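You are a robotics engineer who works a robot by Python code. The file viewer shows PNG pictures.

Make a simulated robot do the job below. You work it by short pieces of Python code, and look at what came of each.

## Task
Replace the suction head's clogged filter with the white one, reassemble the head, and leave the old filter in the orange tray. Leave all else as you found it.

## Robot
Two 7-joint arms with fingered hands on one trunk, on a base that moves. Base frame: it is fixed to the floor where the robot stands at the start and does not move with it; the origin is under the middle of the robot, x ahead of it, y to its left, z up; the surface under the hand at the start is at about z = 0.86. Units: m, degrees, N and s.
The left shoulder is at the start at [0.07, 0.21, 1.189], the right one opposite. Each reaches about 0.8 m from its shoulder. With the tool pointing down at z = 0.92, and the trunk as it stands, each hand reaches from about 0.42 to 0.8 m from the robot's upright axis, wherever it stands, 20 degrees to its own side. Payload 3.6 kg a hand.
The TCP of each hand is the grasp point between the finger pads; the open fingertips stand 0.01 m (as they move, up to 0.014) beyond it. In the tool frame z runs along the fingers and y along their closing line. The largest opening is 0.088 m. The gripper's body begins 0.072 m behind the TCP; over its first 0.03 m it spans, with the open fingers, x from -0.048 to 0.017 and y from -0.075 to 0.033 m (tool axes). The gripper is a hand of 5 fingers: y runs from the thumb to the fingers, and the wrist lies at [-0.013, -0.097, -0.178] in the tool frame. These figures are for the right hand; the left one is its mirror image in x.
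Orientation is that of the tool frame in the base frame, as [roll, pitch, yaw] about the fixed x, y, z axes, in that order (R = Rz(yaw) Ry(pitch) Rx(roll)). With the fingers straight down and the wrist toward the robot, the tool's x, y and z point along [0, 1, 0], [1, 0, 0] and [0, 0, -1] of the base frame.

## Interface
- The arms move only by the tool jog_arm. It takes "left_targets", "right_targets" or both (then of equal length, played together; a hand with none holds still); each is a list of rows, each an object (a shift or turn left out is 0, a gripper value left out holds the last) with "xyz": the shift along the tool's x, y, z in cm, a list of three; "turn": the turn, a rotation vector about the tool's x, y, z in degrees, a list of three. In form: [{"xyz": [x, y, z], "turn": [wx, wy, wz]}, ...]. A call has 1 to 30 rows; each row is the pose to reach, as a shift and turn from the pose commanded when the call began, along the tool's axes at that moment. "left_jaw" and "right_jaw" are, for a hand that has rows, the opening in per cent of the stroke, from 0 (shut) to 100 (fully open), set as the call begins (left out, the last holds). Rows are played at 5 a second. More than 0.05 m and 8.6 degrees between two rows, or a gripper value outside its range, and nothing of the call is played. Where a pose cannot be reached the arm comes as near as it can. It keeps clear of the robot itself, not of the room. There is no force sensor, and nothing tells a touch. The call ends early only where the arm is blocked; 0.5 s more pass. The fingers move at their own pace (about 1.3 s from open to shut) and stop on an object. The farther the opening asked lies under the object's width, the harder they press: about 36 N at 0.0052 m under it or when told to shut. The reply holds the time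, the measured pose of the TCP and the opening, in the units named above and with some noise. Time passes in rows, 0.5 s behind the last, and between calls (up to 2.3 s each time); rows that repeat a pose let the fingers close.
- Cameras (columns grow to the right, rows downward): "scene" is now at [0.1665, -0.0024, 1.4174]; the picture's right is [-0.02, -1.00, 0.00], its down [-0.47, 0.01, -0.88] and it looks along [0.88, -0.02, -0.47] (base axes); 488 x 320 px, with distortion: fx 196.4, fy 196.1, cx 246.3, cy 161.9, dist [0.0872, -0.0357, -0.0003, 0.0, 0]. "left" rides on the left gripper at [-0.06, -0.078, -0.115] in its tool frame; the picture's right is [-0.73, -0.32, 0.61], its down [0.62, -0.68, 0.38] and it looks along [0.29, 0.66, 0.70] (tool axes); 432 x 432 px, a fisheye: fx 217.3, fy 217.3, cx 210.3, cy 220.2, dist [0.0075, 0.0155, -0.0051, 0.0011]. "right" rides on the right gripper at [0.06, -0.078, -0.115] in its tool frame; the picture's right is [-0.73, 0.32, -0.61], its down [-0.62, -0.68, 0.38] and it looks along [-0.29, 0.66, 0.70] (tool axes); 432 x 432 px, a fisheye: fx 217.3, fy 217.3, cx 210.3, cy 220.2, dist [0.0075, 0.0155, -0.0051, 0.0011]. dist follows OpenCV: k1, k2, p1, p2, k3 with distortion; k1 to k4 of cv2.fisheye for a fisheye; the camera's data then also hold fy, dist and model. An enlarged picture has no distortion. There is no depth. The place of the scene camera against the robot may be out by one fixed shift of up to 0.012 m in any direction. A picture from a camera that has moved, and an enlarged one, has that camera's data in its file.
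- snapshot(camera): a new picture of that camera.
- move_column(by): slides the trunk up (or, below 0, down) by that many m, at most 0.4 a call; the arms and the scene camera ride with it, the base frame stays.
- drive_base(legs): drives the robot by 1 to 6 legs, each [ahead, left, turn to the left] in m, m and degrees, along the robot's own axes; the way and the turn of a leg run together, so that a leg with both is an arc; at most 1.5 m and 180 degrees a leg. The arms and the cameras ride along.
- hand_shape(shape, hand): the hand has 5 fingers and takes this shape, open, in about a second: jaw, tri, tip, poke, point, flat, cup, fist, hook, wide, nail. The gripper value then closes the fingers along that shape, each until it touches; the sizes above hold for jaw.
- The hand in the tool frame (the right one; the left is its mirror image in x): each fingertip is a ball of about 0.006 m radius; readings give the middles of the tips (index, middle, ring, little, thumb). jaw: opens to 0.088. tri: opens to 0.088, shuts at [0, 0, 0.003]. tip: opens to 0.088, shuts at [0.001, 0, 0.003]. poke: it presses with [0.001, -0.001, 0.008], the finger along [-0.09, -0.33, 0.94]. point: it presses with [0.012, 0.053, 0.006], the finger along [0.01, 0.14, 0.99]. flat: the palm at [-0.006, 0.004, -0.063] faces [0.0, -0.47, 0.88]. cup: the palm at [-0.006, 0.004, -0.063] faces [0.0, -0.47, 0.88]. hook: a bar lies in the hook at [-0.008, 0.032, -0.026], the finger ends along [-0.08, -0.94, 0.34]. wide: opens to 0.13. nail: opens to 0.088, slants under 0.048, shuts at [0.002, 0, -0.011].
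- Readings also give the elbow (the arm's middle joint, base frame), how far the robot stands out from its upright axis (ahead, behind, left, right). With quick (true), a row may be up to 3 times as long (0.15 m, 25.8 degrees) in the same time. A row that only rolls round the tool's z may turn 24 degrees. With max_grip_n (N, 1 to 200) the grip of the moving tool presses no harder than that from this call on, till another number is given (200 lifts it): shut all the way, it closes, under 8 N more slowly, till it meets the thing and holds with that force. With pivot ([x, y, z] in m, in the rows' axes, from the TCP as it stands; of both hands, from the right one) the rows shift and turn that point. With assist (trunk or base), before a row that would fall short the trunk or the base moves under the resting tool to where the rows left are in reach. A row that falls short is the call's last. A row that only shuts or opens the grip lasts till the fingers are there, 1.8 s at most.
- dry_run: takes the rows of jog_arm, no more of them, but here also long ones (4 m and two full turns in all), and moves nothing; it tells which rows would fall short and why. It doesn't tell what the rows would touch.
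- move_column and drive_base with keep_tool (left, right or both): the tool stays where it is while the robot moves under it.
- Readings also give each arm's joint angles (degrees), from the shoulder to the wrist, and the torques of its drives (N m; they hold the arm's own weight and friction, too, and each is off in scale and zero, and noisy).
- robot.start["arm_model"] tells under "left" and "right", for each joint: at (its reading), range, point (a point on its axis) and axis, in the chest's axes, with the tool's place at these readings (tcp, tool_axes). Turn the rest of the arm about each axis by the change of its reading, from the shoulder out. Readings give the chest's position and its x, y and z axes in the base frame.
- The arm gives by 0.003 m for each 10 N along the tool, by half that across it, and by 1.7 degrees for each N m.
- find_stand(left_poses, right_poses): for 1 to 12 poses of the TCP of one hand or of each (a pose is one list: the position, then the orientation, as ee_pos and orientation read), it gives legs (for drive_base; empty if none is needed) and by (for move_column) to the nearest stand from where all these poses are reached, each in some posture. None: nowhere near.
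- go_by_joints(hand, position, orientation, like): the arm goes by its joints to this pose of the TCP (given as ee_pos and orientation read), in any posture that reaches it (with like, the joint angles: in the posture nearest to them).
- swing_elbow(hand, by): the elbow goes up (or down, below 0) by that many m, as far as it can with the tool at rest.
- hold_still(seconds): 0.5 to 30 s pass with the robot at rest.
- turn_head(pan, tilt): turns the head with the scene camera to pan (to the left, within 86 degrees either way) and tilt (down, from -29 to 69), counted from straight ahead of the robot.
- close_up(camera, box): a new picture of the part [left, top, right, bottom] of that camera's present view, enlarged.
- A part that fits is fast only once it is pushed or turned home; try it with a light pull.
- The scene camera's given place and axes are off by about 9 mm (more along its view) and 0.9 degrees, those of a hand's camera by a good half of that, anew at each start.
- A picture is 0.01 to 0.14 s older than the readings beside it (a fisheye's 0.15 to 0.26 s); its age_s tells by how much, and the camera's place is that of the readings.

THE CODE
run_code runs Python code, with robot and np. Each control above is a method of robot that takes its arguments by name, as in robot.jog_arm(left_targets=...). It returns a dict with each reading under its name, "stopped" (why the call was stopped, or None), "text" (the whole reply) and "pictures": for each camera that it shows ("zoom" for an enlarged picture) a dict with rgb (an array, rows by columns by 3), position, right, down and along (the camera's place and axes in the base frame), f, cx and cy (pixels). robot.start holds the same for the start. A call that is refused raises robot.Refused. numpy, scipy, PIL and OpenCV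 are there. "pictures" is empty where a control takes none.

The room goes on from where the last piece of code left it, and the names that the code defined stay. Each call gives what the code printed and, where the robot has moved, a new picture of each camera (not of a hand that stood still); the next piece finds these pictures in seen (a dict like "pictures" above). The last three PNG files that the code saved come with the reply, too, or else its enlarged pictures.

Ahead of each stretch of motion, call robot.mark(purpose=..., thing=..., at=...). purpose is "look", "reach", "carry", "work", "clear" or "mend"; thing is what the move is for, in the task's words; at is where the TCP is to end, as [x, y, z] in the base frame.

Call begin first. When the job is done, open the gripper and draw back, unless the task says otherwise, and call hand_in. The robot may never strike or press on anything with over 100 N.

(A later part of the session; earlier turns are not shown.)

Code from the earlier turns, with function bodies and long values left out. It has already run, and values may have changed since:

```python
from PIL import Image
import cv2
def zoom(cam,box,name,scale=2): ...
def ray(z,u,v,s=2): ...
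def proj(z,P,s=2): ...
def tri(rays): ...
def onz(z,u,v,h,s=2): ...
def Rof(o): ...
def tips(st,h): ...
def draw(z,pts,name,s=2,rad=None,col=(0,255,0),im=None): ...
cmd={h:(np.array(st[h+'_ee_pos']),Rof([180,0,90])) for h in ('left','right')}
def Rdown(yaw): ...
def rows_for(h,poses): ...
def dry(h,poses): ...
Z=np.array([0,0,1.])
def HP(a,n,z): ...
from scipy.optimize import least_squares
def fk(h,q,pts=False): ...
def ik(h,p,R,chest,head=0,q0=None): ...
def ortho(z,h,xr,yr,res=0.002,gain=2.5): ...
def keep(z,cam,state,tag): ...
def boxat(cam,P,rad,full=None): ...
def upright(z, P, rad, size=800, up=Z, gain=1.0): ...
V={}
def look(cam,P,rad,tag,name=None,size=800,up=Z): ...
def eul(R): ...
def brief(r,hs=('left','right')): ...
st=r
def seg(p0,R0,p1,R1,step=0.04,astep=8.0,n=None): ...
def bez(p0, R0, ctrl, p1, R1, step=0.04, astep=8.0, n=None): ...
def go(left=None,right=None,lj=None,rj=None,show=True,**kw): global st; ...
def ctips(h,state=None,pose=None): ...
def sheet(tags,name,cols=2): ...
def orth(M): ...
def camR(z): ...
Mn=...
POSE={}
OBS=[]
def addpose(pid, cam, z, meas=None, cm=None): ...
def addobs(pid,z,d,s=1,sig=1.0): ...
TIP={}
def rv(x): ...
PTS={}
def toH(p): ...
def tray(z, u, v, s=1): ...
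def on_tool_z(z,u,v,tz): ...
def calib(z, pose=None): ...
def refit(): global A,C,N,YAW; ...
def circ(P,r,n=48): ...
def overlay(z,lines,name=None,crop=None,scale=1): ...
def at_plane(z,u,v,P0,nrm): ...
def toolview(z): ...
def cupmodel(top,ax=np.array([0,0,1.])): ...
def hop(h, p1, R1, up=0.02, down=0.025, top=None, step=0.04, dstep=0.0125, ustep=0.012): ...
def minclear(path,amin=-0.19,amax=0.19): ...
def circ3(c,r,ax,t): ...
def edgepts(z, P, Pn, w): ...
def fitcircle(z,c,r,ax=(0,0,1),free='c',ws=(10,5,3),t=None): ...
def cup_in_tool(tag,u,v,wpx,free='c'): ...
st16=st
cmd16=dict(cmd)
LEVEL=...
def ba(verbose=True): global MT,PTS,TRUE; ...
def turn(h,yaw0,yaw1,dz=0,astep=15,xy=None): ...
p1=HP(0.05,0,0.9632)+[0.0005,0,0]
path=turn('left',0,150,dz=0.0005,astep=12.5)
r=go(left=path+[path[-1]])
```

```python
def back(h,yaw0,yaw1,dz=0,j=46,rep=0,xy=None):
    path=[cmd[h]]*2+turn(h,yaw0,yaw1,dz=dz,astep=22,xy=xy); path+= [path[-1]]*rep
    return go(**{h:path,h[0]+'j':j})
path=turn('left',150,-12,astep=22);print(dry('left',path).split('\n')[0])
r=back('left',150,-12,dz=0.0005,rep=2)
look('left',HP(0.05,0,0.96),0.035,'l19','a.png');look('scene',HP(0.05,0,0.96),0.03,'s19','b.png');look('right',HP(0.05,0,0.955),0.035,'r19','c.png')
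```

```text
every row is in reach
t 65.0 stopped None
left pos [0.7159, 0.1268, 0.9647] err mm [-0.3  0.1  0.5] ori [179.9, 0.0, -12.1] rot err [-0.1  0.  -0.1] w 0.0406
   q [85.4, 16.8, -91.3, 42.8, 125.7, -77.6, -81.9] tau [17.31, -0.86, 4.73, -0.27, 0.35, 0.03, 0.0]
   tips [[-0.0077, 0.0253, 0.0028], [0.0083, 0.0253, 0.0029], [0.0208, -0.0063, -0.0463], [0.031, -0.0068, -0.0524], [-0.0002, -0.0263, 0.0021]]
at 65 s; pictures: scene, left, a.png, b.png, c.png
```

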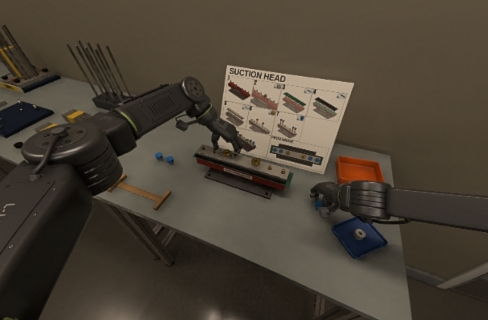

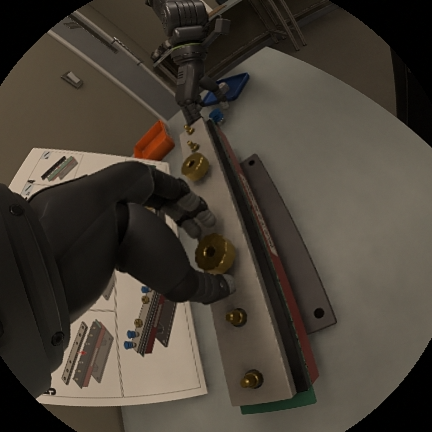

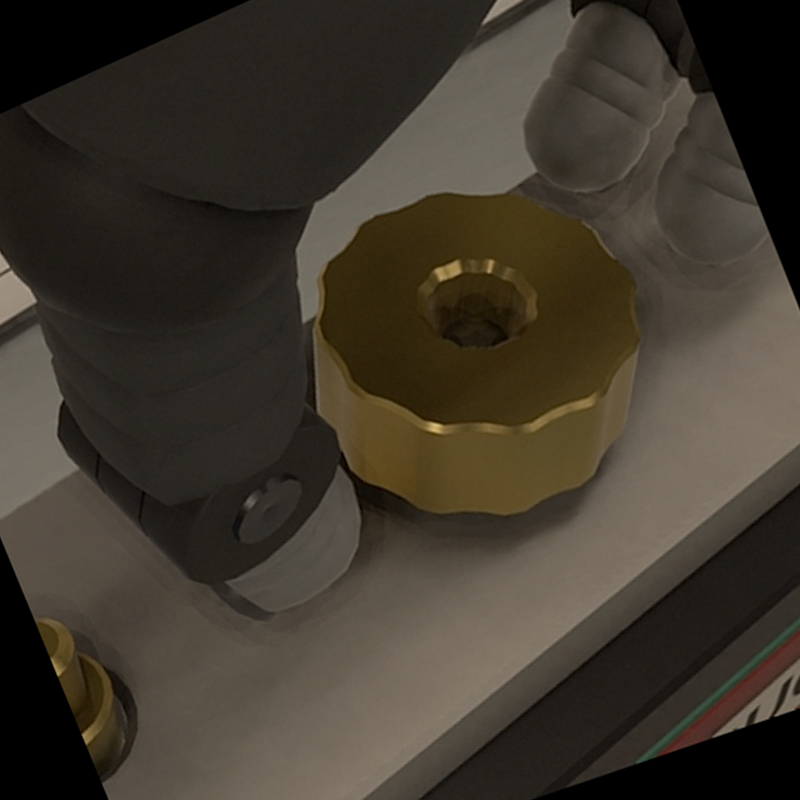

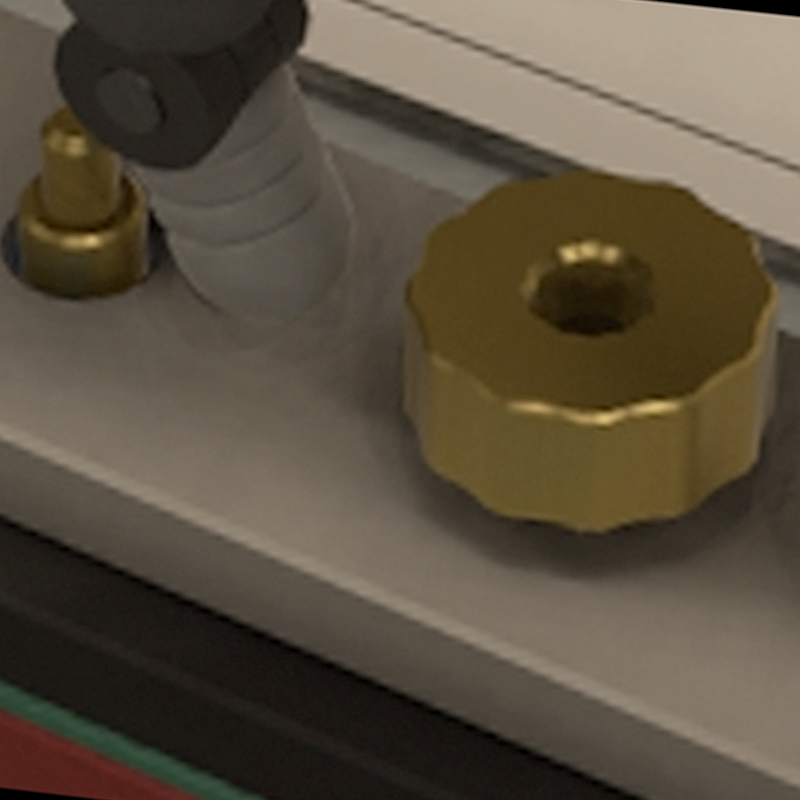

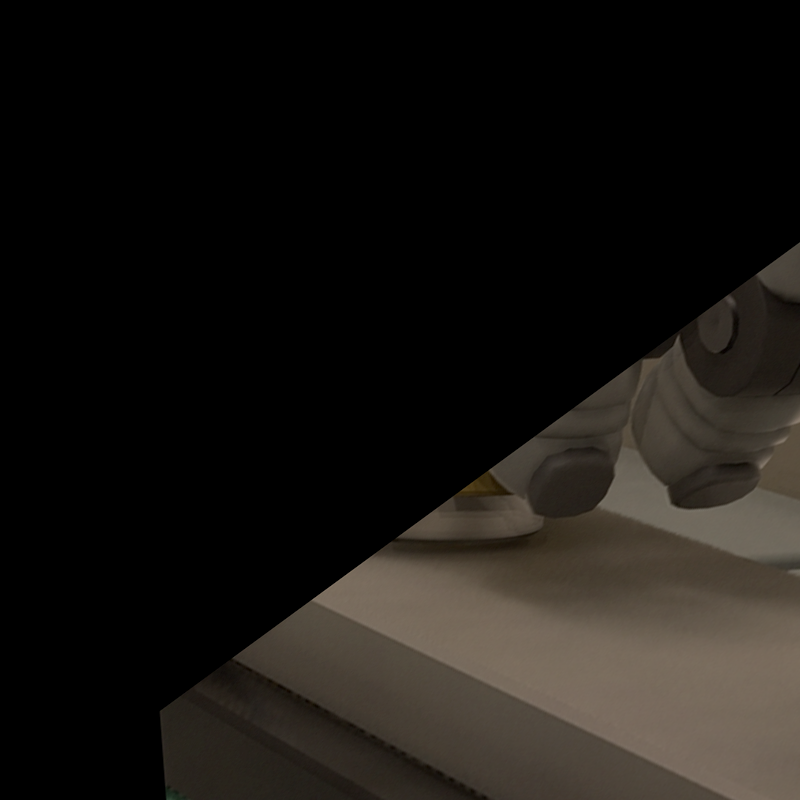

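```python
def shift(a,b,box,mx=40):
    ga=cv2.cvtColor(a,cv2.COLOR_RGB2GRAY).astype(np.float32);gb=cv2.cvtColor(b,cv2.COLOR_RGB2GRAY).astype(np.float32)
    x0,y0,x1,y1=box;T=ga[y0:y1,x0:x1];X0=max(0,x0-mx);Y0=max(0,y0-mx)
    m=cv2.matchTemplate(gb[Y0:y1+mx,X0:x1+mx],T,cv2.TM_CCOEFF_NORMED);k=np.unravel_index(m.argmax(),m.shape)
    return k[1]+X0-x0,k[0]+Y0-y0,float(m.max())
Image.fromarray(np.hstack([V['s17']['rgb'],V['s19']['rgb']])).save('a.png')
print('nut',shift(V['s17']['rgb'],V['s19']['rgb'],(400,170,760,400)),'plate',shift(V['s17']['rgb'],V['s19']['rgb'],(60,480,500,740)),'post',shift(V['s17']['rgb'],V['s19']['rgb'],(10,220,110,310)))
def stroke(h,yaw0,yaw1,dz,F=20,astep=15,rep=1,hold=3,xy=None):
    path=[cmd[h]]*hold+turn(h,yaw0,yaw1,dz=dz,astep=astep,xy=xy); path+=[path[-1]]*rep
    return go(**{h:path,h[0]+'j':0},max_grip_n=F)
robot.mark(purpose='work',thing='left nut',at=(cmd['left'][0]+0.0025*Z).tolist())
r=stroke('left',-12,138,0.0025,rep=2)
look('left',HP(0.05,0,0.96),0.035,'l20','b.png');look('right',HP(0.05,0,0.955),0.035,'r20','c.png')
```

```text
nut (np.int64(-6), np.int64(-5), 0.9464539885520935) plate (np.int64(11), np.int64(5), 0.9961585402488708) post (np.int64(2), np.int64(2), 0.7032010555267334)
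t 69.4 stopped None
left pos [0.7161, 0.1277, 0.9662] err mm [-0.1  1.  -0.5] ori [179.8, 0.2, 137.8] rot err [ 0.  -0.3 -0.2] w 0.0179
   q [106.1, 7.5, -124.7, 75.9, 79.1, -78.1, 117.6] tau [16.5, -1.15, 6.66, -3.04, -0.62, 0.03, 0.01]
   tips [[-0.0075, 0.0142, 0.0036], [0.0084, 0.0137, 0.0036], [0.0214, -0.0039, -0.055], [0.0309, -0.0054, -0.059], [0.0003, -0.0167, 0.0019]]
at 69 s; pictures: scene, left, a.png, b.png, c.png
```

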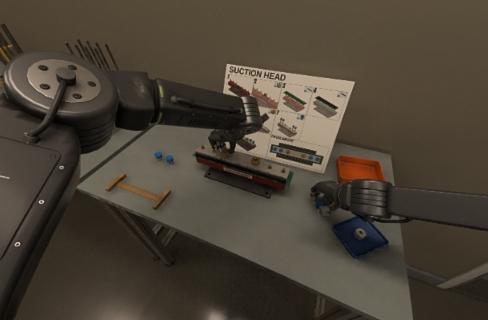

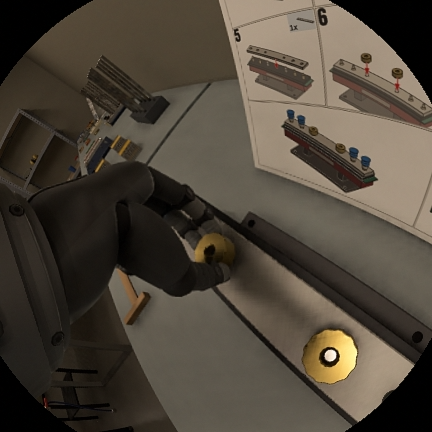

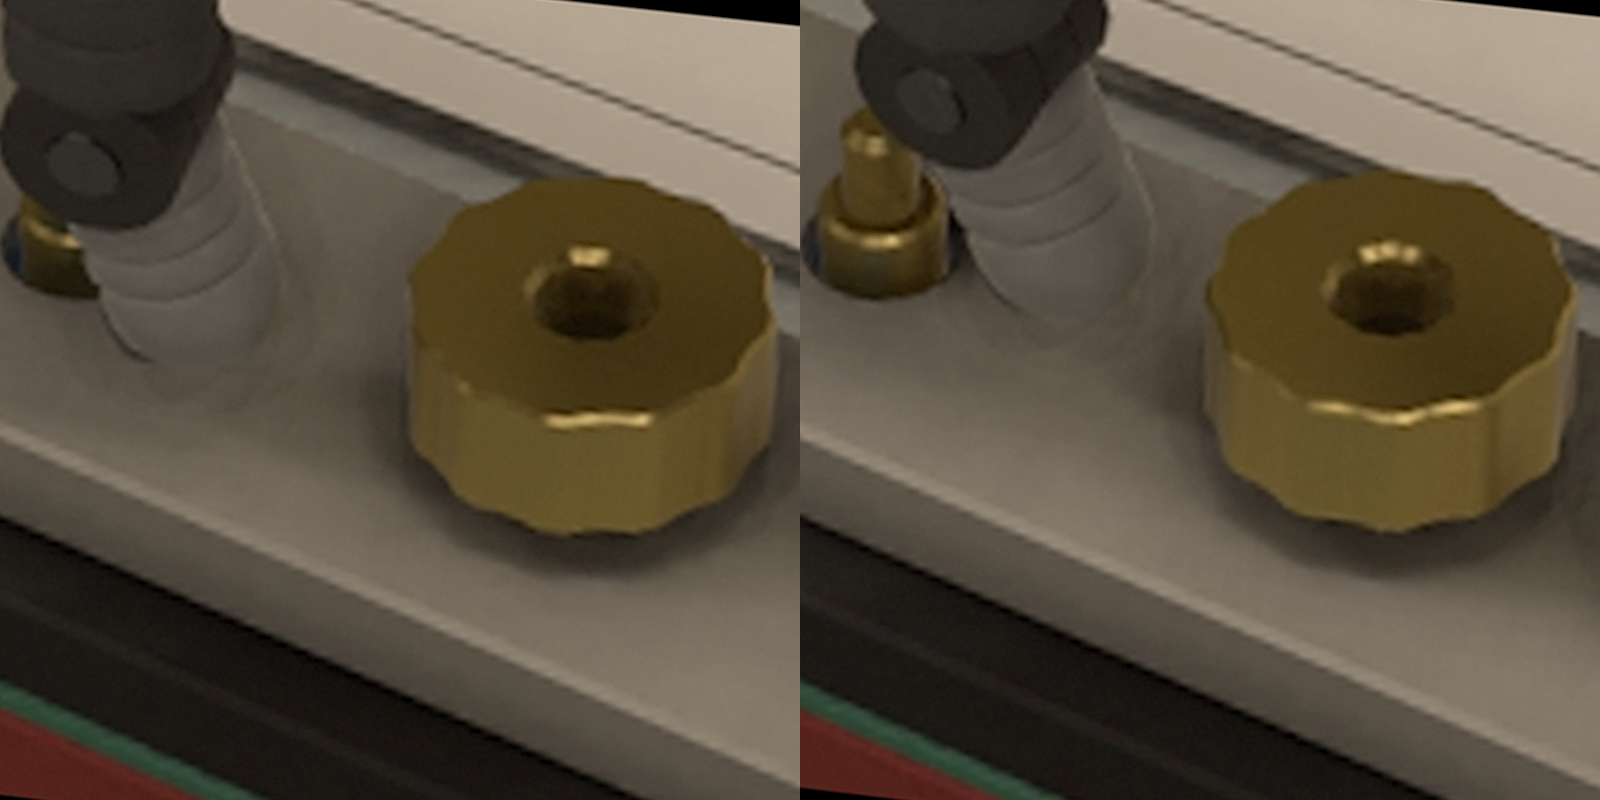

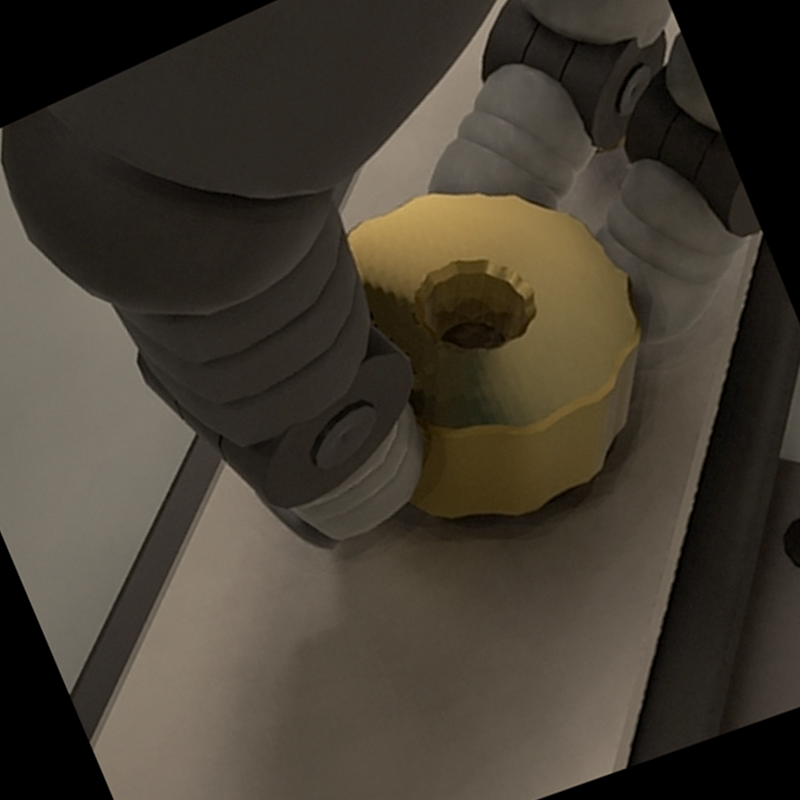

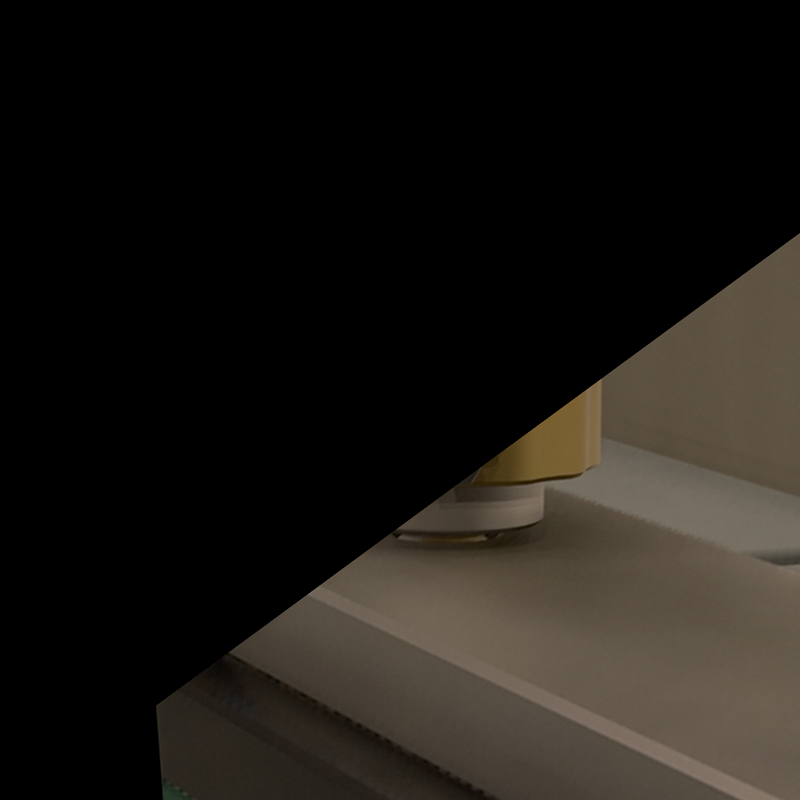

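```python
NUT={'nut1':285}
def zn(deg): return 0.9635+deg/360*0.00125
def cycle(h,k,y0,y1,pull=0.0025):
    r=back(h,y1,y0,dz=zn(NUT[k])-cmd[h][0][2],rep=0)
    r=stroke(h,y0,y1,pull+0.0005,rep=2); NUT[k]+=y1-y0
cycle('left','nut1',-12,138)
look('left',HP(0.05,0,0.96),0.035,'l21','b.png');look('right',HP(0.05,0,0.955),0.035,'r21','c.png')
```

```text
t 73.1 stopped None
left pos [0.7156, 0.1262, 0.9652] err mm [-0.6 -0.5  0.7] ori [179.8, 0.0, -11.9] rot err [-0.2  0.   0.1] w 0.0396
   q [86.1, 17.0, -92.7, 43.0, 127.1, -77.0, -81.9] tau [17.32, -0.03, 4.87, -0.35, 0.37, 0.03, -0.04]
   tips [[-0.0073, 0.0262, 0.0038], [0.0085, 0.0268, 0.0029], [0.0204, -0.0051, -0.0472], [0.0304, -0.0072, -0.0524], [0.0002, -0.0267, 0.0031]]
t 76.9 stopped None
left pos [0.7141, 0.1286, 0.9663] err mm [-2.1  1.9 -1.2] ori [179.8, 0.1, 138.0] rot err [ 0.1 -0.2  0. ] w 0.0156
   q [106.0, 7.7, -124.6, 76.2, 78.9, -78.4, 117.8] tau [19.08, -0.61, 6.73, -4.18, -1.39, 0.39, 0.2]
   tips [[-0.0087, 0.015, 0.0043], [0.008, 0.014, 0.0035], [0.0207, -0.0044, -0.0542], [0.0305, -0.0049, -0.0588], [0.0013, -0.0162, 0.0031]]
at 77 s; pictures: scene, b.png, c.png
```

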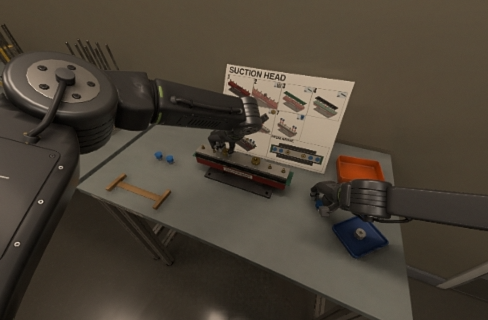

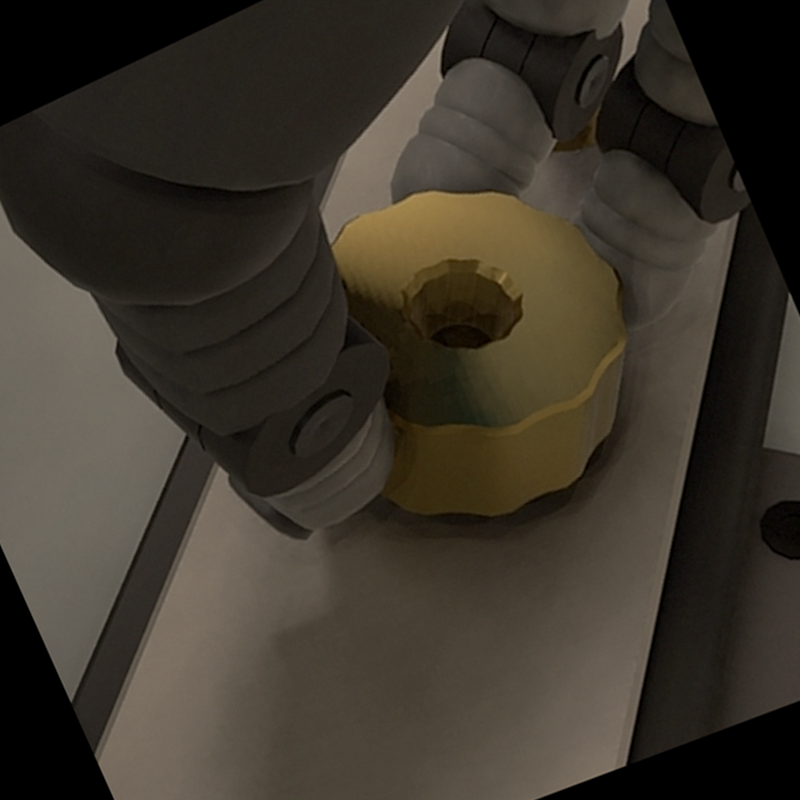

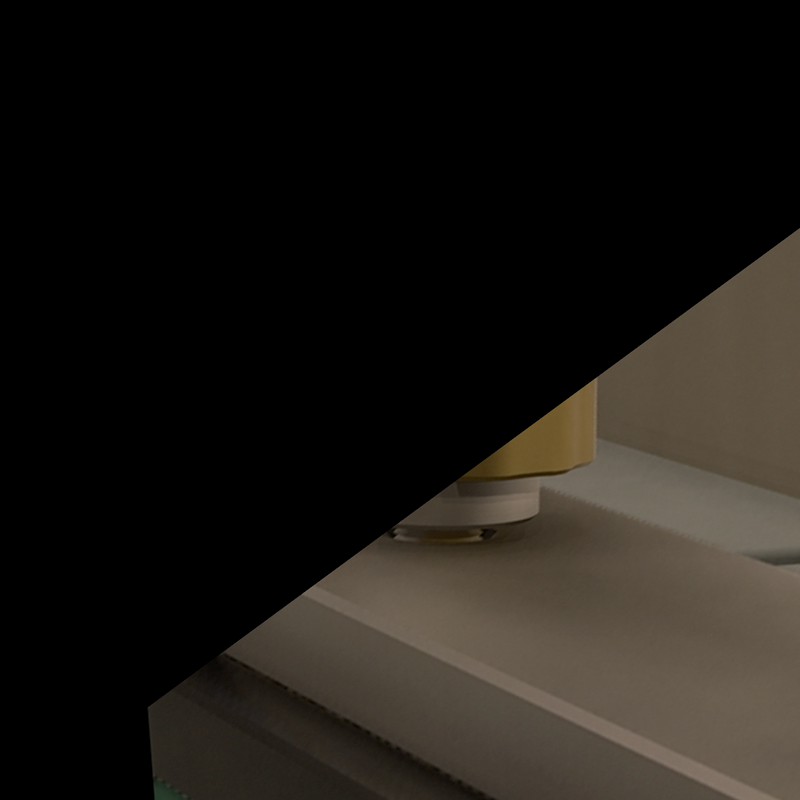

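```python
def rise(tag,ref='r21'):
    a=V[ref]['rgb'];b=V[tag]['rgb']
    n=shift(a,b,(490,470,560,530),50);p=shift(a,b,(590,470,790,600),30)
    return (p[1]-n[1])/11.4,n,p
print(rise('r20'))
last=0
for i in range(2):
    cycle('left','nut1',-12,138)
    look('right',HP(0.05,0,0.955),0.035,f'r22_{i}','c.png')
    d=rise(f'r22_{i}');print(NUT,d)
    if d[0]-last>1.1 or d[1][2]<0.85: break
    last=d[0]
look('left',HP(0.05,0,0.96),0.035,'l22','b.png')
```

```text
(np.float64(-0.43859649122807015), (np.int64(5), np.int64(5), 0.9566984176635742), (np.int64(7), np.int64(0), 0.9870447516441345))
t 80.2 stopped None
left pos [0.7155, 0.1272, 0.9668] err mm [-0.7  0.5  1.8] ori [-180.0, 0.0, -12.1] rot err [ 0.  -0.  -0.1] w 0.041
   q [86.6, 17.0, -92.8, 43.1, 127.2, -77.4, -81.7] tau [17.5, -0.26, 4.68, 0.62, 0.39, 0.07, -0.03]
   tips [[-0.0071, 0.0261, 0.003], [0.0071, 0.027, 0.0027], [0.0207, -0.0058, -0.0463], [0.0309, -0.0079, -0.0524], [-0.0007, -0.027, 0.0035]]
t 84.4 stopped None
left pos [0.7151, 0.1273, 0.9668] err mm [-1.1  0.6 -1.2] ori [-180.0, -0.1, 138.2] rot err [0.1 0.1 0.2] w 0.0183
   q [106.4, 7.4, -125.0, 75.8, 79.9, -78.0, 117.5] tau [18.45, -0.47, 6.45, -3.99, -1.31, 0.43, 0.21]
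   tips [[-0.0078, 0.0158, 0.0034], [0.0074, 0.015, 0.0027], [0.0204, -0.0038, -0.0554], [0.0317, -0.0039, -0.0587], [0.0015, -0.0165, 0.0015]]
{'nut1': 585} (np.float64(0.2631578947368421), (np.int64(2), np.int64(-1), 0.9630123376846313), (np.int64(-1), np.int64(2), 0.989575982093811))
t 88.0 stopped None
left pos [0.7154, 0.1262, 0.9662] err mm [-0.8 -0.5  0.7] ori [179.8, 0.0, -12.3] rot err [-0.2  0.  -0.3] w 0.0391
   q [85.5, 16.9, -90.4, 42.6, 125.3, -78.2, -81.9] tau [17.38, -1.15, 4.77, 0.14, 0.34, 0.03, 0.01]
   tips [[-0.0074, 0.0261, 0.003], [0.0065, 0.0264, 0.0039], [0.0206, -0.0058, -0.0467], [0.0305, -0.0066, -0.0519], [0.0003, -0.0271, 0.0034]]
t 92.2 stopped None
left pos [0.7143, 0.1289, 0.9667] err mm [-1.9  2.2 -1.8] ori [-180.0, 0.0, 138.0] rot err [-0.  0.  0.] w 0.0176
   q [106.6, 7.4, -125.0, 76.0, 79.9, -78.1, 117.6] tau [18.88, -0.13, 6.8, -4.27, -1.41, 0.24, 0.15]
   tips [[-0.0068, 0.0158, 0.003], [0.0083, 0.0137, 0.0029], [0.0206, -0.0038, -0.0548], [0.0312, -0.0052, -0.0595], [0.0009, -0.0171, 0.0025]]
{'nut1': 735} (np.float64(0.8771929824561403), (np.int64(17), np.int64(-13), 0.9352540969848633), (np.int64(10), np.int64(-3), 0.9717726111412048))
at 92 s; pictures: scene, c.png, b.png
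```

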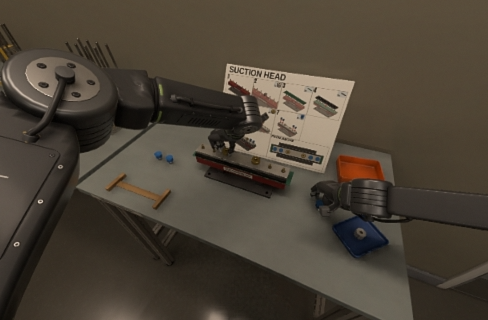

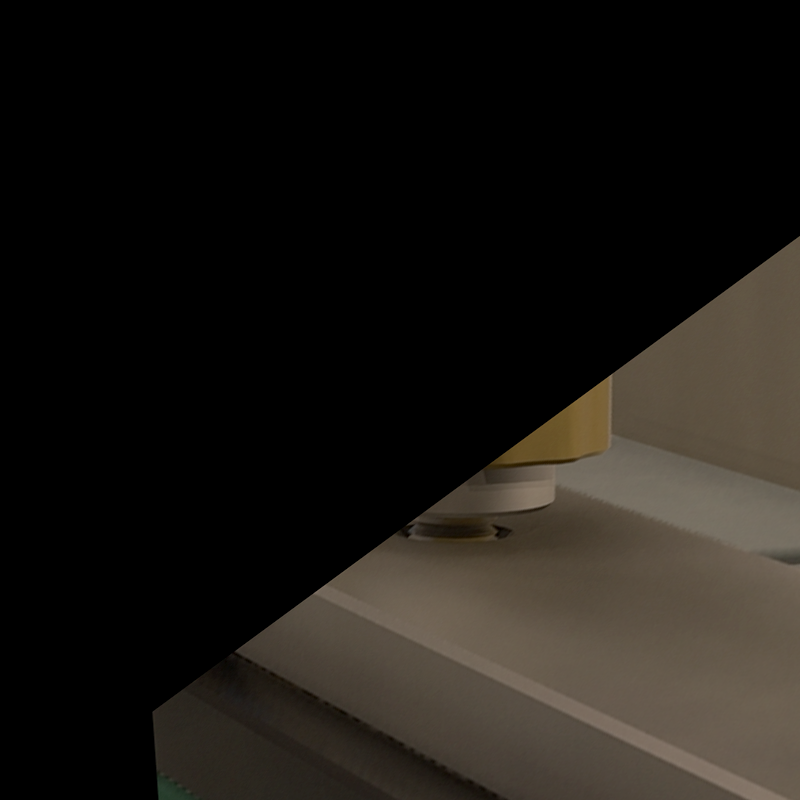

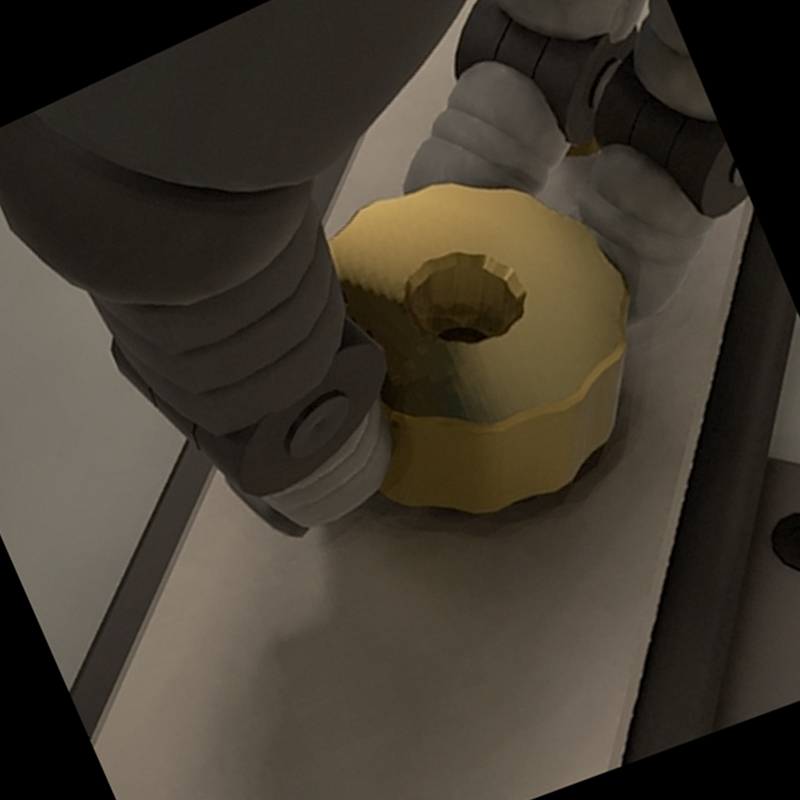

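```python
last=0.88
for i in range(3):
    cycle('left','nut1',-12,138)
    look('right',HP(0.05,0,0.955),0.035,f'r23_{i}','c.png')
    d=rise(f'r23_{i}');print(NUT,d)
    if d[0]-last>1.1 or d[1][2]<0.8 or st['left_joint torques'][4]>-0.8: break
    last=d[0]
look('left',HP(0.05,0,0.96),0.035,'l23','b.png')
```

```text
t 95.6 stopped None
left pos [0.7162, 0.128, 0.9663] err mm [0.  1.3 0.2] ori [-180.0, 0.3, -11.9] rot err [0.1 0.3 0.1] w 0.0405
   q [85.7, 16.7, -90.4, 42.4, 125.1, -78.5, -81.4] tau [16.74, -0.93, 4.55, -0.06, 0.33, 0.11, 0.0]
   tips [[-0.0068, 0.0252, 0.0031], [0.0075, 0.0259, 0.0029], [0.0205, -0.0058, -0.047], [0.0316, -0.0072, -0.0519], [-0.0003, -0.0271, 0.0029]]
t 99.6 stopped None
left pos [0.7158, 0.1258, 0.9682] err mm [-0.4 -0.9 -0.9] ori [179.8, 0.1, 137.8] rot err [ 0.1 -0.2 -0.2] w 0.0174
   q [106.8, 7.3, -125.0, 75.8, 79.9, -78.0, 117.3] tau [19.18, 1.66, 5.56, -4.16, -1.6, -0.08, 0.19]
   tips [[-0.0068, 0.0153, 0.0031], [0.0073, 0.0151, 0.0031], [0.0208, -0.005, -0.055], [0.0313, -0.0042, -0.0587], [0.0007, -0.0167, 0.0016]]
{'nut1': 885} (np.float64(1.4035087719298245), (np.int64(10), np.int64(-14), 0.8919622898101807), (np.int64(10), np.int64(2), 0.9768631458282471))
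t 103.2 stopped None
left pos [0.7149, 0.1269, 0.9676] err mm [-1.3  0.2  1. ] ori [179.9, -0.1, -12.1] rot err [-0.1 -0.1 -0.1] w 0.0404
   q [85.7, 17.3, -90.4, 43.5, 125.1, -77.9, -81.3] tau [17.27, -1.15, 4.55, -0.09, 0.36, 0.04, 0.05]
   tips [[-0.0084, 0.0261, 0.0031], [0.0086, 0.0262, 0.0031], [0.0213, -0.0058, -0.0467], [0.0309, -0.0076, -0.0521], [0.0001, -0.0273, 0.003]]
t 107.2 stopped None
left pos [0.716, 0.1259, 0.9691] err mm [-0.2 -0.8 -0.5] ori [179.8, 0.1, 137.9] rot err [ 0.1 -0.2 -0.1] w 0.0173
   q [106.3, 7.5, -124.6, 75.8, 79.3, -78.2, 117.5] tau [18.4, 0.75, 5.62, -3.68, -1.14, -0.45, 0.07]
   tips [[-0.007, 0.0152, 0.0039], [0.0087, 0.0153, 0.0032], [0.0203, -0.004, -0.0551], [0.0308, -0.0041, -0.0587], [0.0003, -0.0169, 0.0022]]
{'nut1': 1035} (np.float64(2.017543859649123), (np.int64(16), np.int64(-23), 0.8271864056587219), (np.int64(10), np.int64(0), 0.9703431725502014))
t 110.8 stopped None
left pos [0.7153, 0.1276, 0.968] err mm [-0.9  0.9  0.9] ori [-179.9, 0.2, -12.4] rot err [ 0.1  0.2 -0.4] w 0.0395
   q [86.3, 16.9, -91.2, 42.8, 125.9, -78.5, -81.3] tau [17.36, -0.98, 4.79, -0.12, 0.33, 0.0, -0.05]
   tips [[-0.0067, 0.0258, 0.0039], [0.0069, 0.0263, 0.0029], [0.0212, -0.0061, -0.046], [0.0312, -0.0076, -0.0521], [-0.0004, -0.0274, 0.0026]]
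t 114.5 stopped None
left pos [0.715, 0.1273, 0.9676] err mm [-1.2  0.6 -2.5] ori [179.8, 0.1, 137.8] rot err [ 0.1 -0.2 -0.2] w 0.0162
   q [107.3, 7.3, -125.4, 76.0, 80.3, -77.8, 117.2] tau [18.6, 0.19, 6.26, -4.33, -1.36, 0.08, 0.14]
   tips [[-0.0077, 0.0145, 0.0035], [0.008, 0.0135, 0.0033], [0.0211, -0.0039, -0.0546], [0.0321, -0.0037, -0.0599], [0.0011, -0.0163, 0.0021]]
{'nut1': 1185} (np.float64(2.543859649122807), (np.int64(16), np.int64(-26), 0.7905696630477905), (np.int64(9), np.int64(3), 0.9893505573272705))
at 115 s; pictures: scene, c.png, b.png
```

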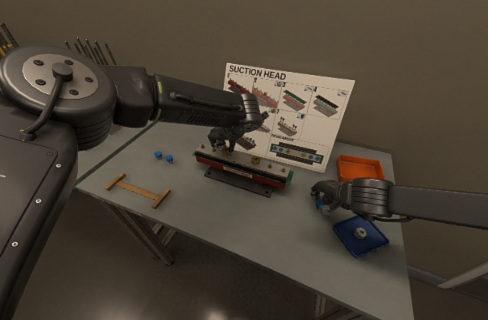

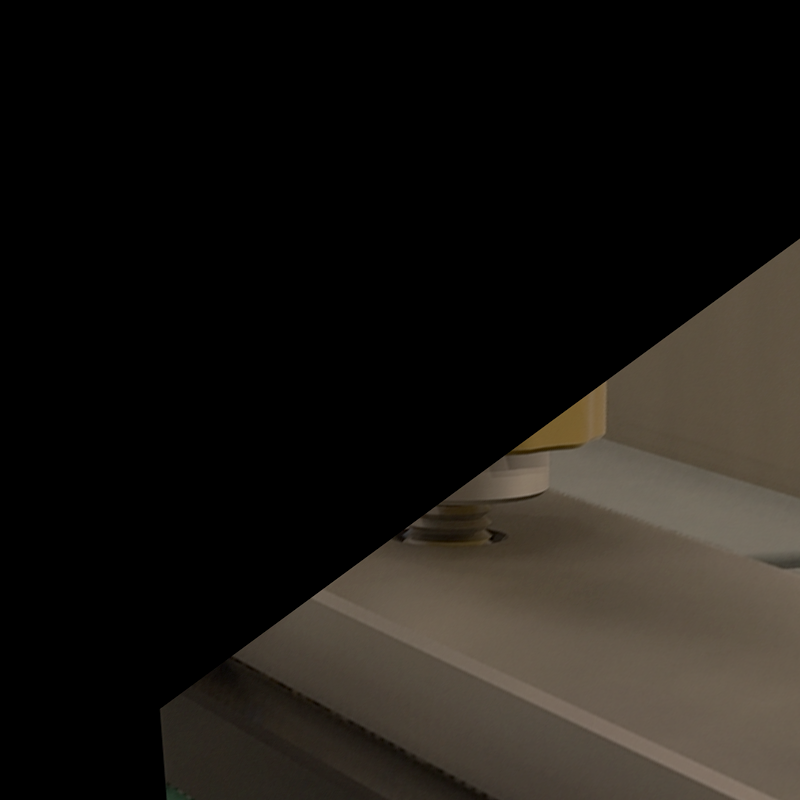

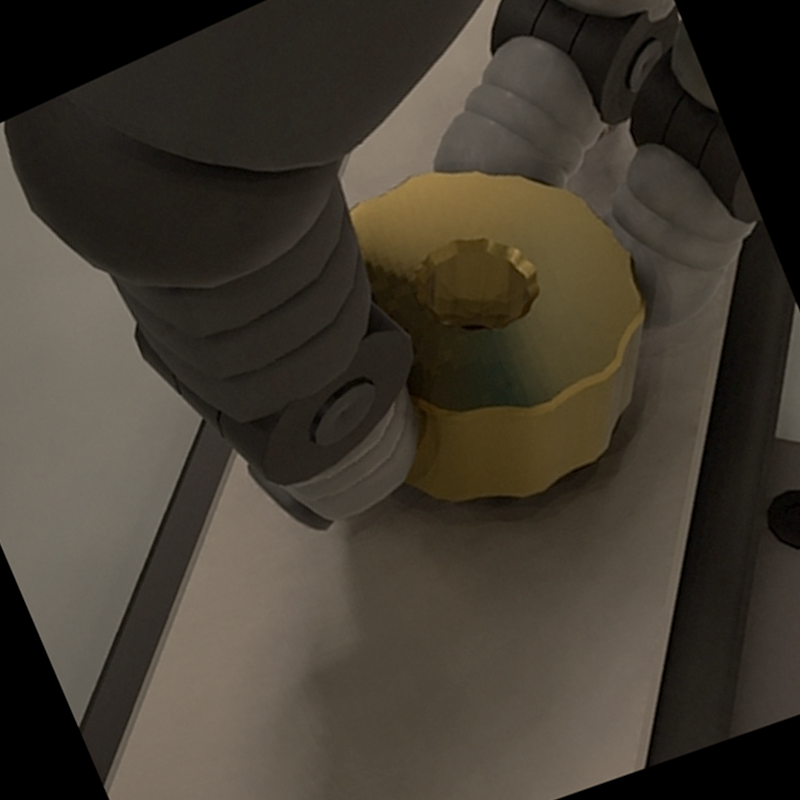

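```python
robot.mark(purpose='work',thing='left nut',at=HP(0.05,0,0.9672).tolist())
r=back('left',138,94,dz=0.9672-cmd['left'][0][2],j=50)
AX={'nut1':HP(0.05,0,0)+[0.0003,0,0],'nut2':HP(-0.05,0,0)}
R1=Rdown(75);p0,R0=cmd['left']
p1=AX['nut1']+0.9672*Z+R1@np.array([0,0.013,0])
path=seg(p0,R0,p1,R1,n=3)
r=go(left=path+[path[-1]],lj=76)
look('scene',HP(0.05,-0.01,0.97),0.04,'s24','a.png');look('right',HP(0.05,0,0.955),0.035,'r24','c.png');look('left',HP(0.05,-0.005,0.965),0.035,'l24','b.png')
```

```text
t 117.2 stopped None
left pos [0.7148, 0.1268, 0.9674] err mm [-1.4  0.1  0.2] ori [-179.9, -0.3, 93.9] rot err [ 0.3  0.1 -0.1] w 0.044
   q [108.4, 21.2, -124.0, 90.0, 67.2, -53.8, 85.5] tau [14.61, 0.1, 5.8, -1.81, -0.36, 0.16, -0.04]
   tips [[-0.008, 0.0281, 0.003], [0.0078, 0.0288, 0.0031], [0.0211, -0.0068, -0.0475], [0.031, -0.0073, -0.0522], [0.0015, -0.0292, 0.0022]]
t 118.2 stopped None
left pos [0.7285, 0.1245, 0.9683] err mm [-0.   1.1  1.1] ori [-179.9, -0.2, 74.8] rot err [ 0.2  0.  -0.2] w 0.0668
   q [106.4, 24.5, -122.1, 86.4, 73.1, -41.9, 59.8] tau [14.71, 0.06, 6.27, -1.55, -0.34, 0.31, -0.07]
   tips [[-0.0076, 0.0397, 0.0036], [0.0065, 0.0379, 0.0034], [0.0211, -0.0068, -0.0475], [0.031, -0.0073, -0.0522], [-0.0001, -0.04, 0.0026]]
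at 118 s; pictures: scene, left, a.png, c.png, b.png
```

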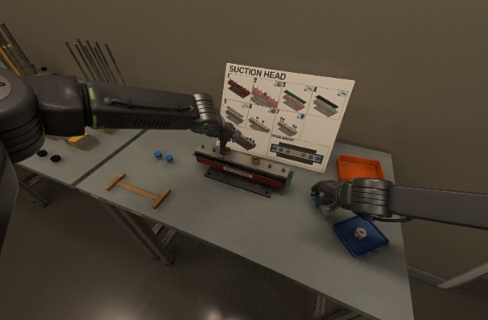

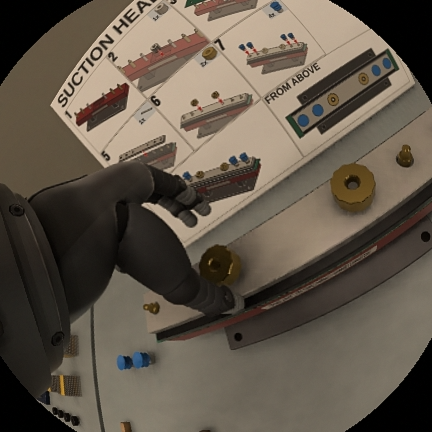

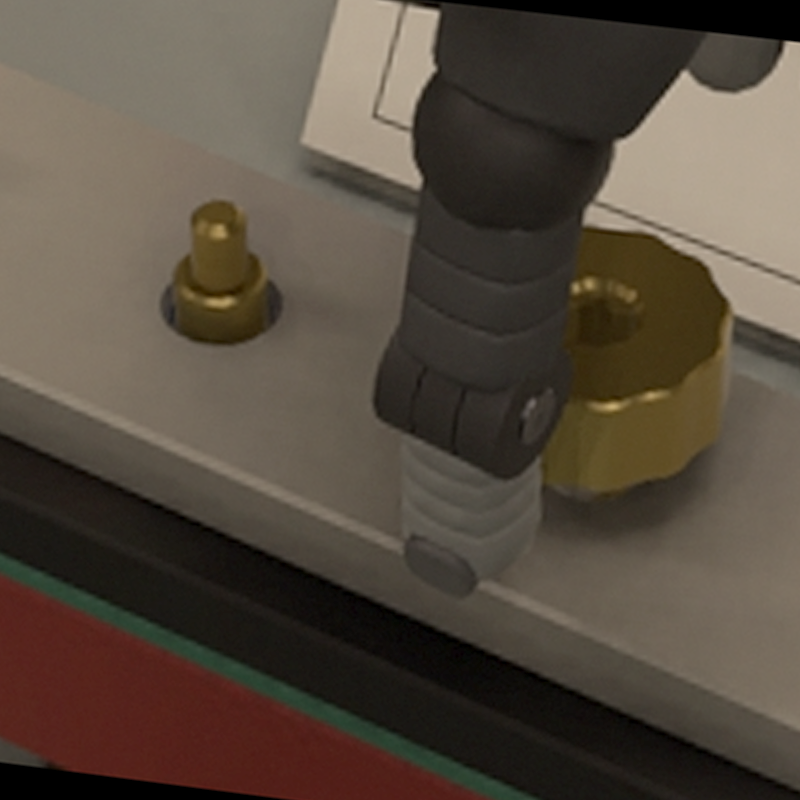

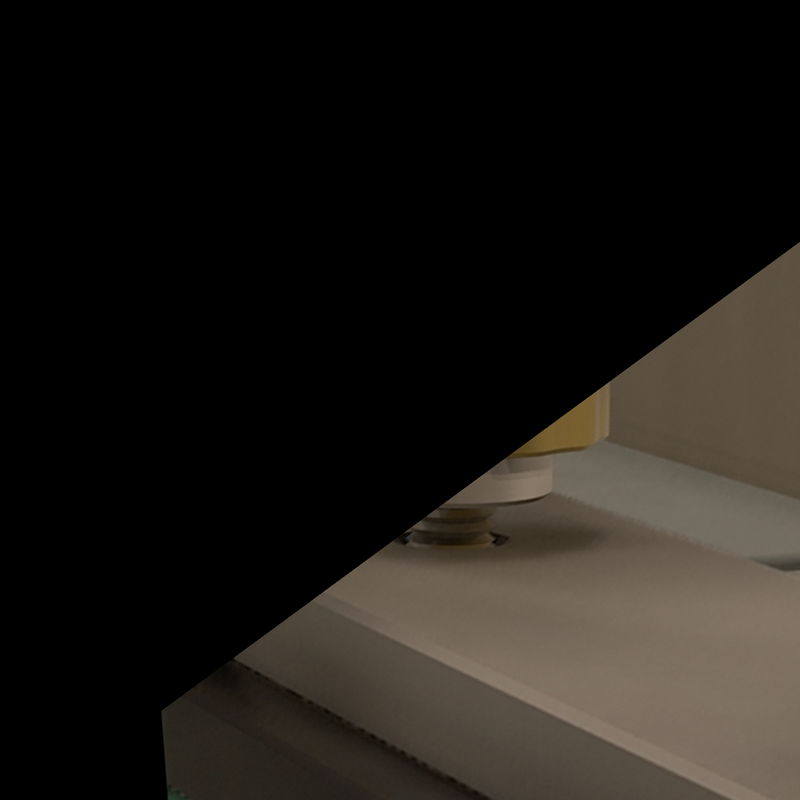

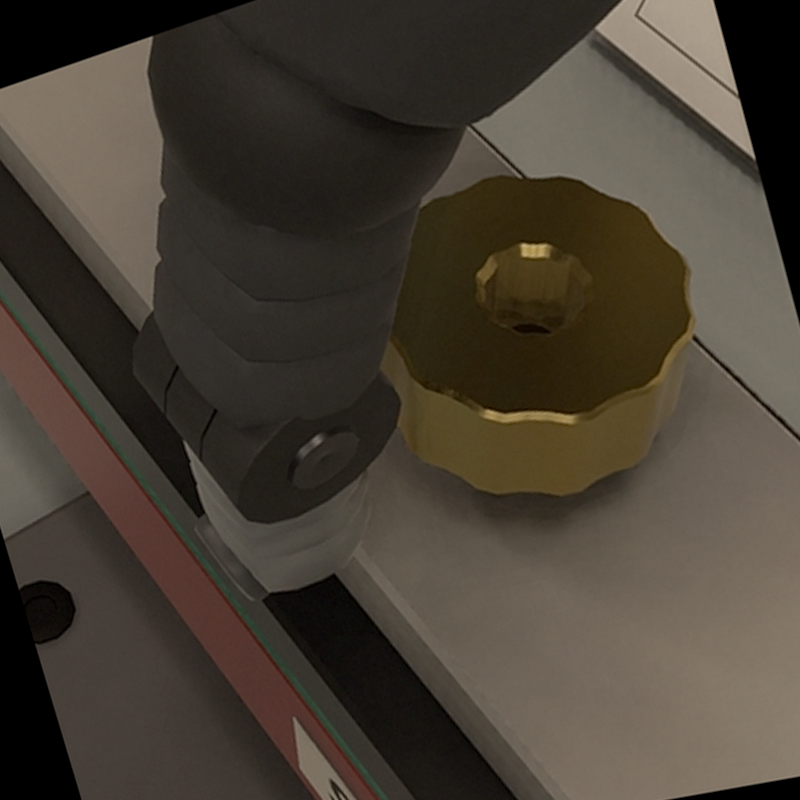

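```python
print(on_tool_z(V['l24'],533,289,-0.0025))
def orbit(h,k,turns,z0,z1,rad=0.017,n=15,thumb=(0,-0.040),out=0.024,a0=None):
    # the thumb tip rolls round the nut's rim; turns>0 counter-clockwise
    p0,R=cmd[h];off=R@np.array([thumb[0],thumb[1],0]);c=AX[k]
    v=p0+off-c;a0=np.arctan2(v[1],v[0]) if a0 is None else a0
    m=int(round(abs(turns)*n));sg=np.sign(turns);da=2*np.pi*turns/m
    P=lambda a,r_,z: (c+r_*np.array([np.cos(a),np.sin(a),0])-off+z*Z,R)
    path=[P(a0+0.3*da,rad+0.003,z0)]+[P(a0+da*(i+1),rad,z0+(z1-z0)*i/m) for i in range(m+1)]
    if out: path+=[P(a0+da*(m+1.7),out,z1)]
    return path
path=orbit('left','nut1',0.95,0.9675,0.9690)
print(len(path),dry('left',path).split('\n')[0])
r=go(left=path+[path[-1]])
look('right',HP(0.05,0,0.955),0.035,'r25','c.png');look('left',HP(0.05,-0.005,0.965),0.035,'l25','b.png')
print(rise('r25','r24'))
```

```text
[ 0.0002 -0.0121 -0.0025]
17 every row is in reach
t 122.2 stopped None
left pos [0.7313, 0.114, 0.9707] err mm [0.4 1.2 1.7] ori [-179.9, -0.2, 74.9] rot err [ 0.2  0.  -0.1] w 0.0669
   q [105.4, 22.9, -121.3, 84.9, 73.0, -42.4, 60.2] tau [15.43, -0.04, 6.09, -1.63, -0.22, 0.29, -0.13]
   tips [[-0.0076, 0.0397, 0.0036], [0.0065, 0.0379, 0.0034], [0.0211, -0.0068, -0.0475], [0.031, -0.0073, -0.0522], [-0.0001, -0.04, 0.0026]]
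(np.float64(0.3508771929824561), (np.int64(-3), np.int64(-5), 0.9647207260131836), (np.int64(0), np.int64(-1), 0.9613023996353149))
at 122 s; pictures: scene, left, c.png, b.png
```

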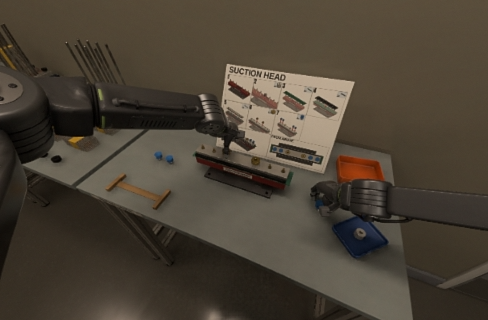

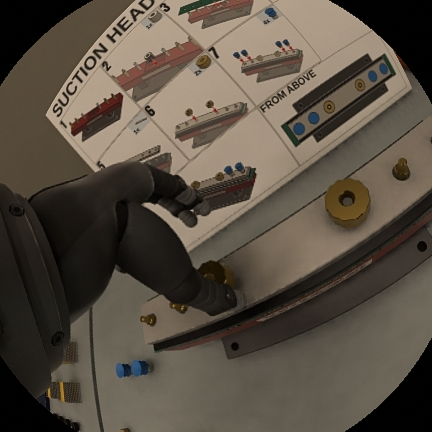

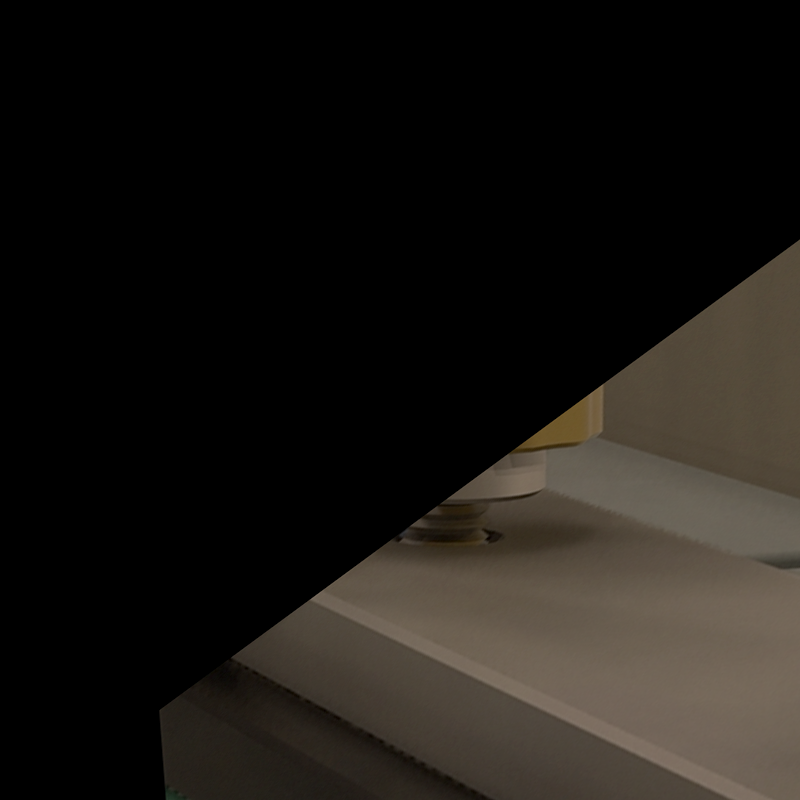

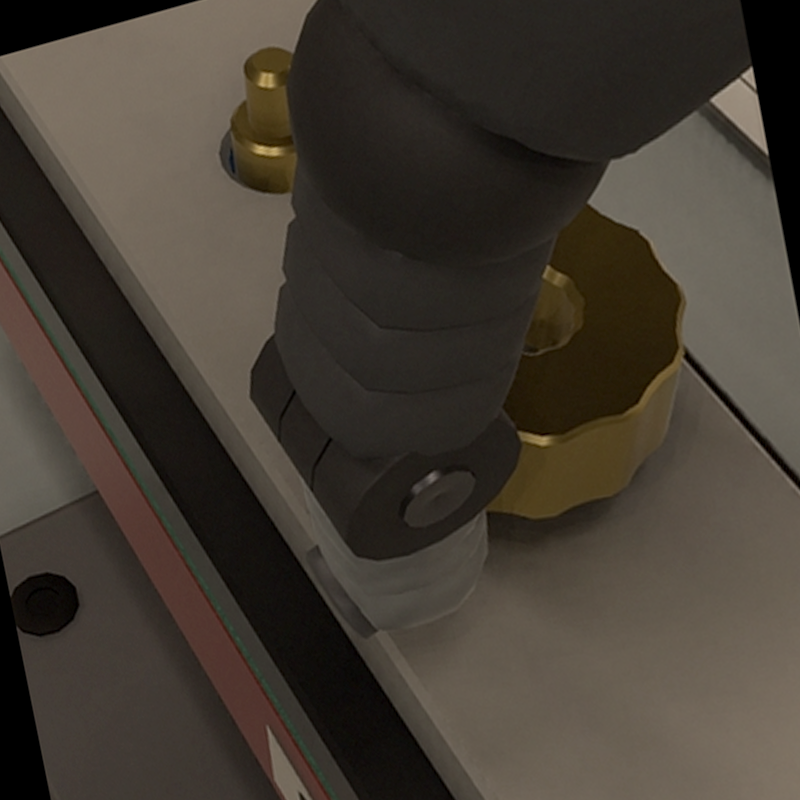

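```python
path=orbit('left','nut1',0.87,0.9672,0.9682,rad=0.0145,out=0)
r=go(left=path+[path[-1]]*2)
look('right',HP(0.05,0,0.955),0.035,'r26','c.png');look('left',HP(0.05,-0.005,0.965),0.035,'l26','b.png')
print(rise('r26','r24'))
```

```text
t 126.1 stopped None
left pos [0.7384, 0.1206, 0.9691] err mm [-2.2  0.7  0.9] ori [-179.9, -0.2, 74.9] rot err [ 0.2  0.  -0.1] w 0.0668
   q [105.2, 22.8, -121.9, 82.5, 75.2, -41.2, 57.3] tau [16.03, -1.15, 6.62, -2.59, -0.55, 0.65, 0.06]
   tips [[-0.0076, 0.0397, 0.0036], [0.0065, 0.0379, 0.0034], [0.0211, -0.0068, -0.0475], [0.031, -0.0073, -0.0522], [-0.0012, -0.0418, 0.0019]]
(np.float64(0.6140350877192983), (np.int64(5), np.int64(9), 0.9676024913787842), (np.int64(-1), np.int64(16), 0.9814750552177429))
at 126 s; pictures: scene, left, c.png, b.png
```

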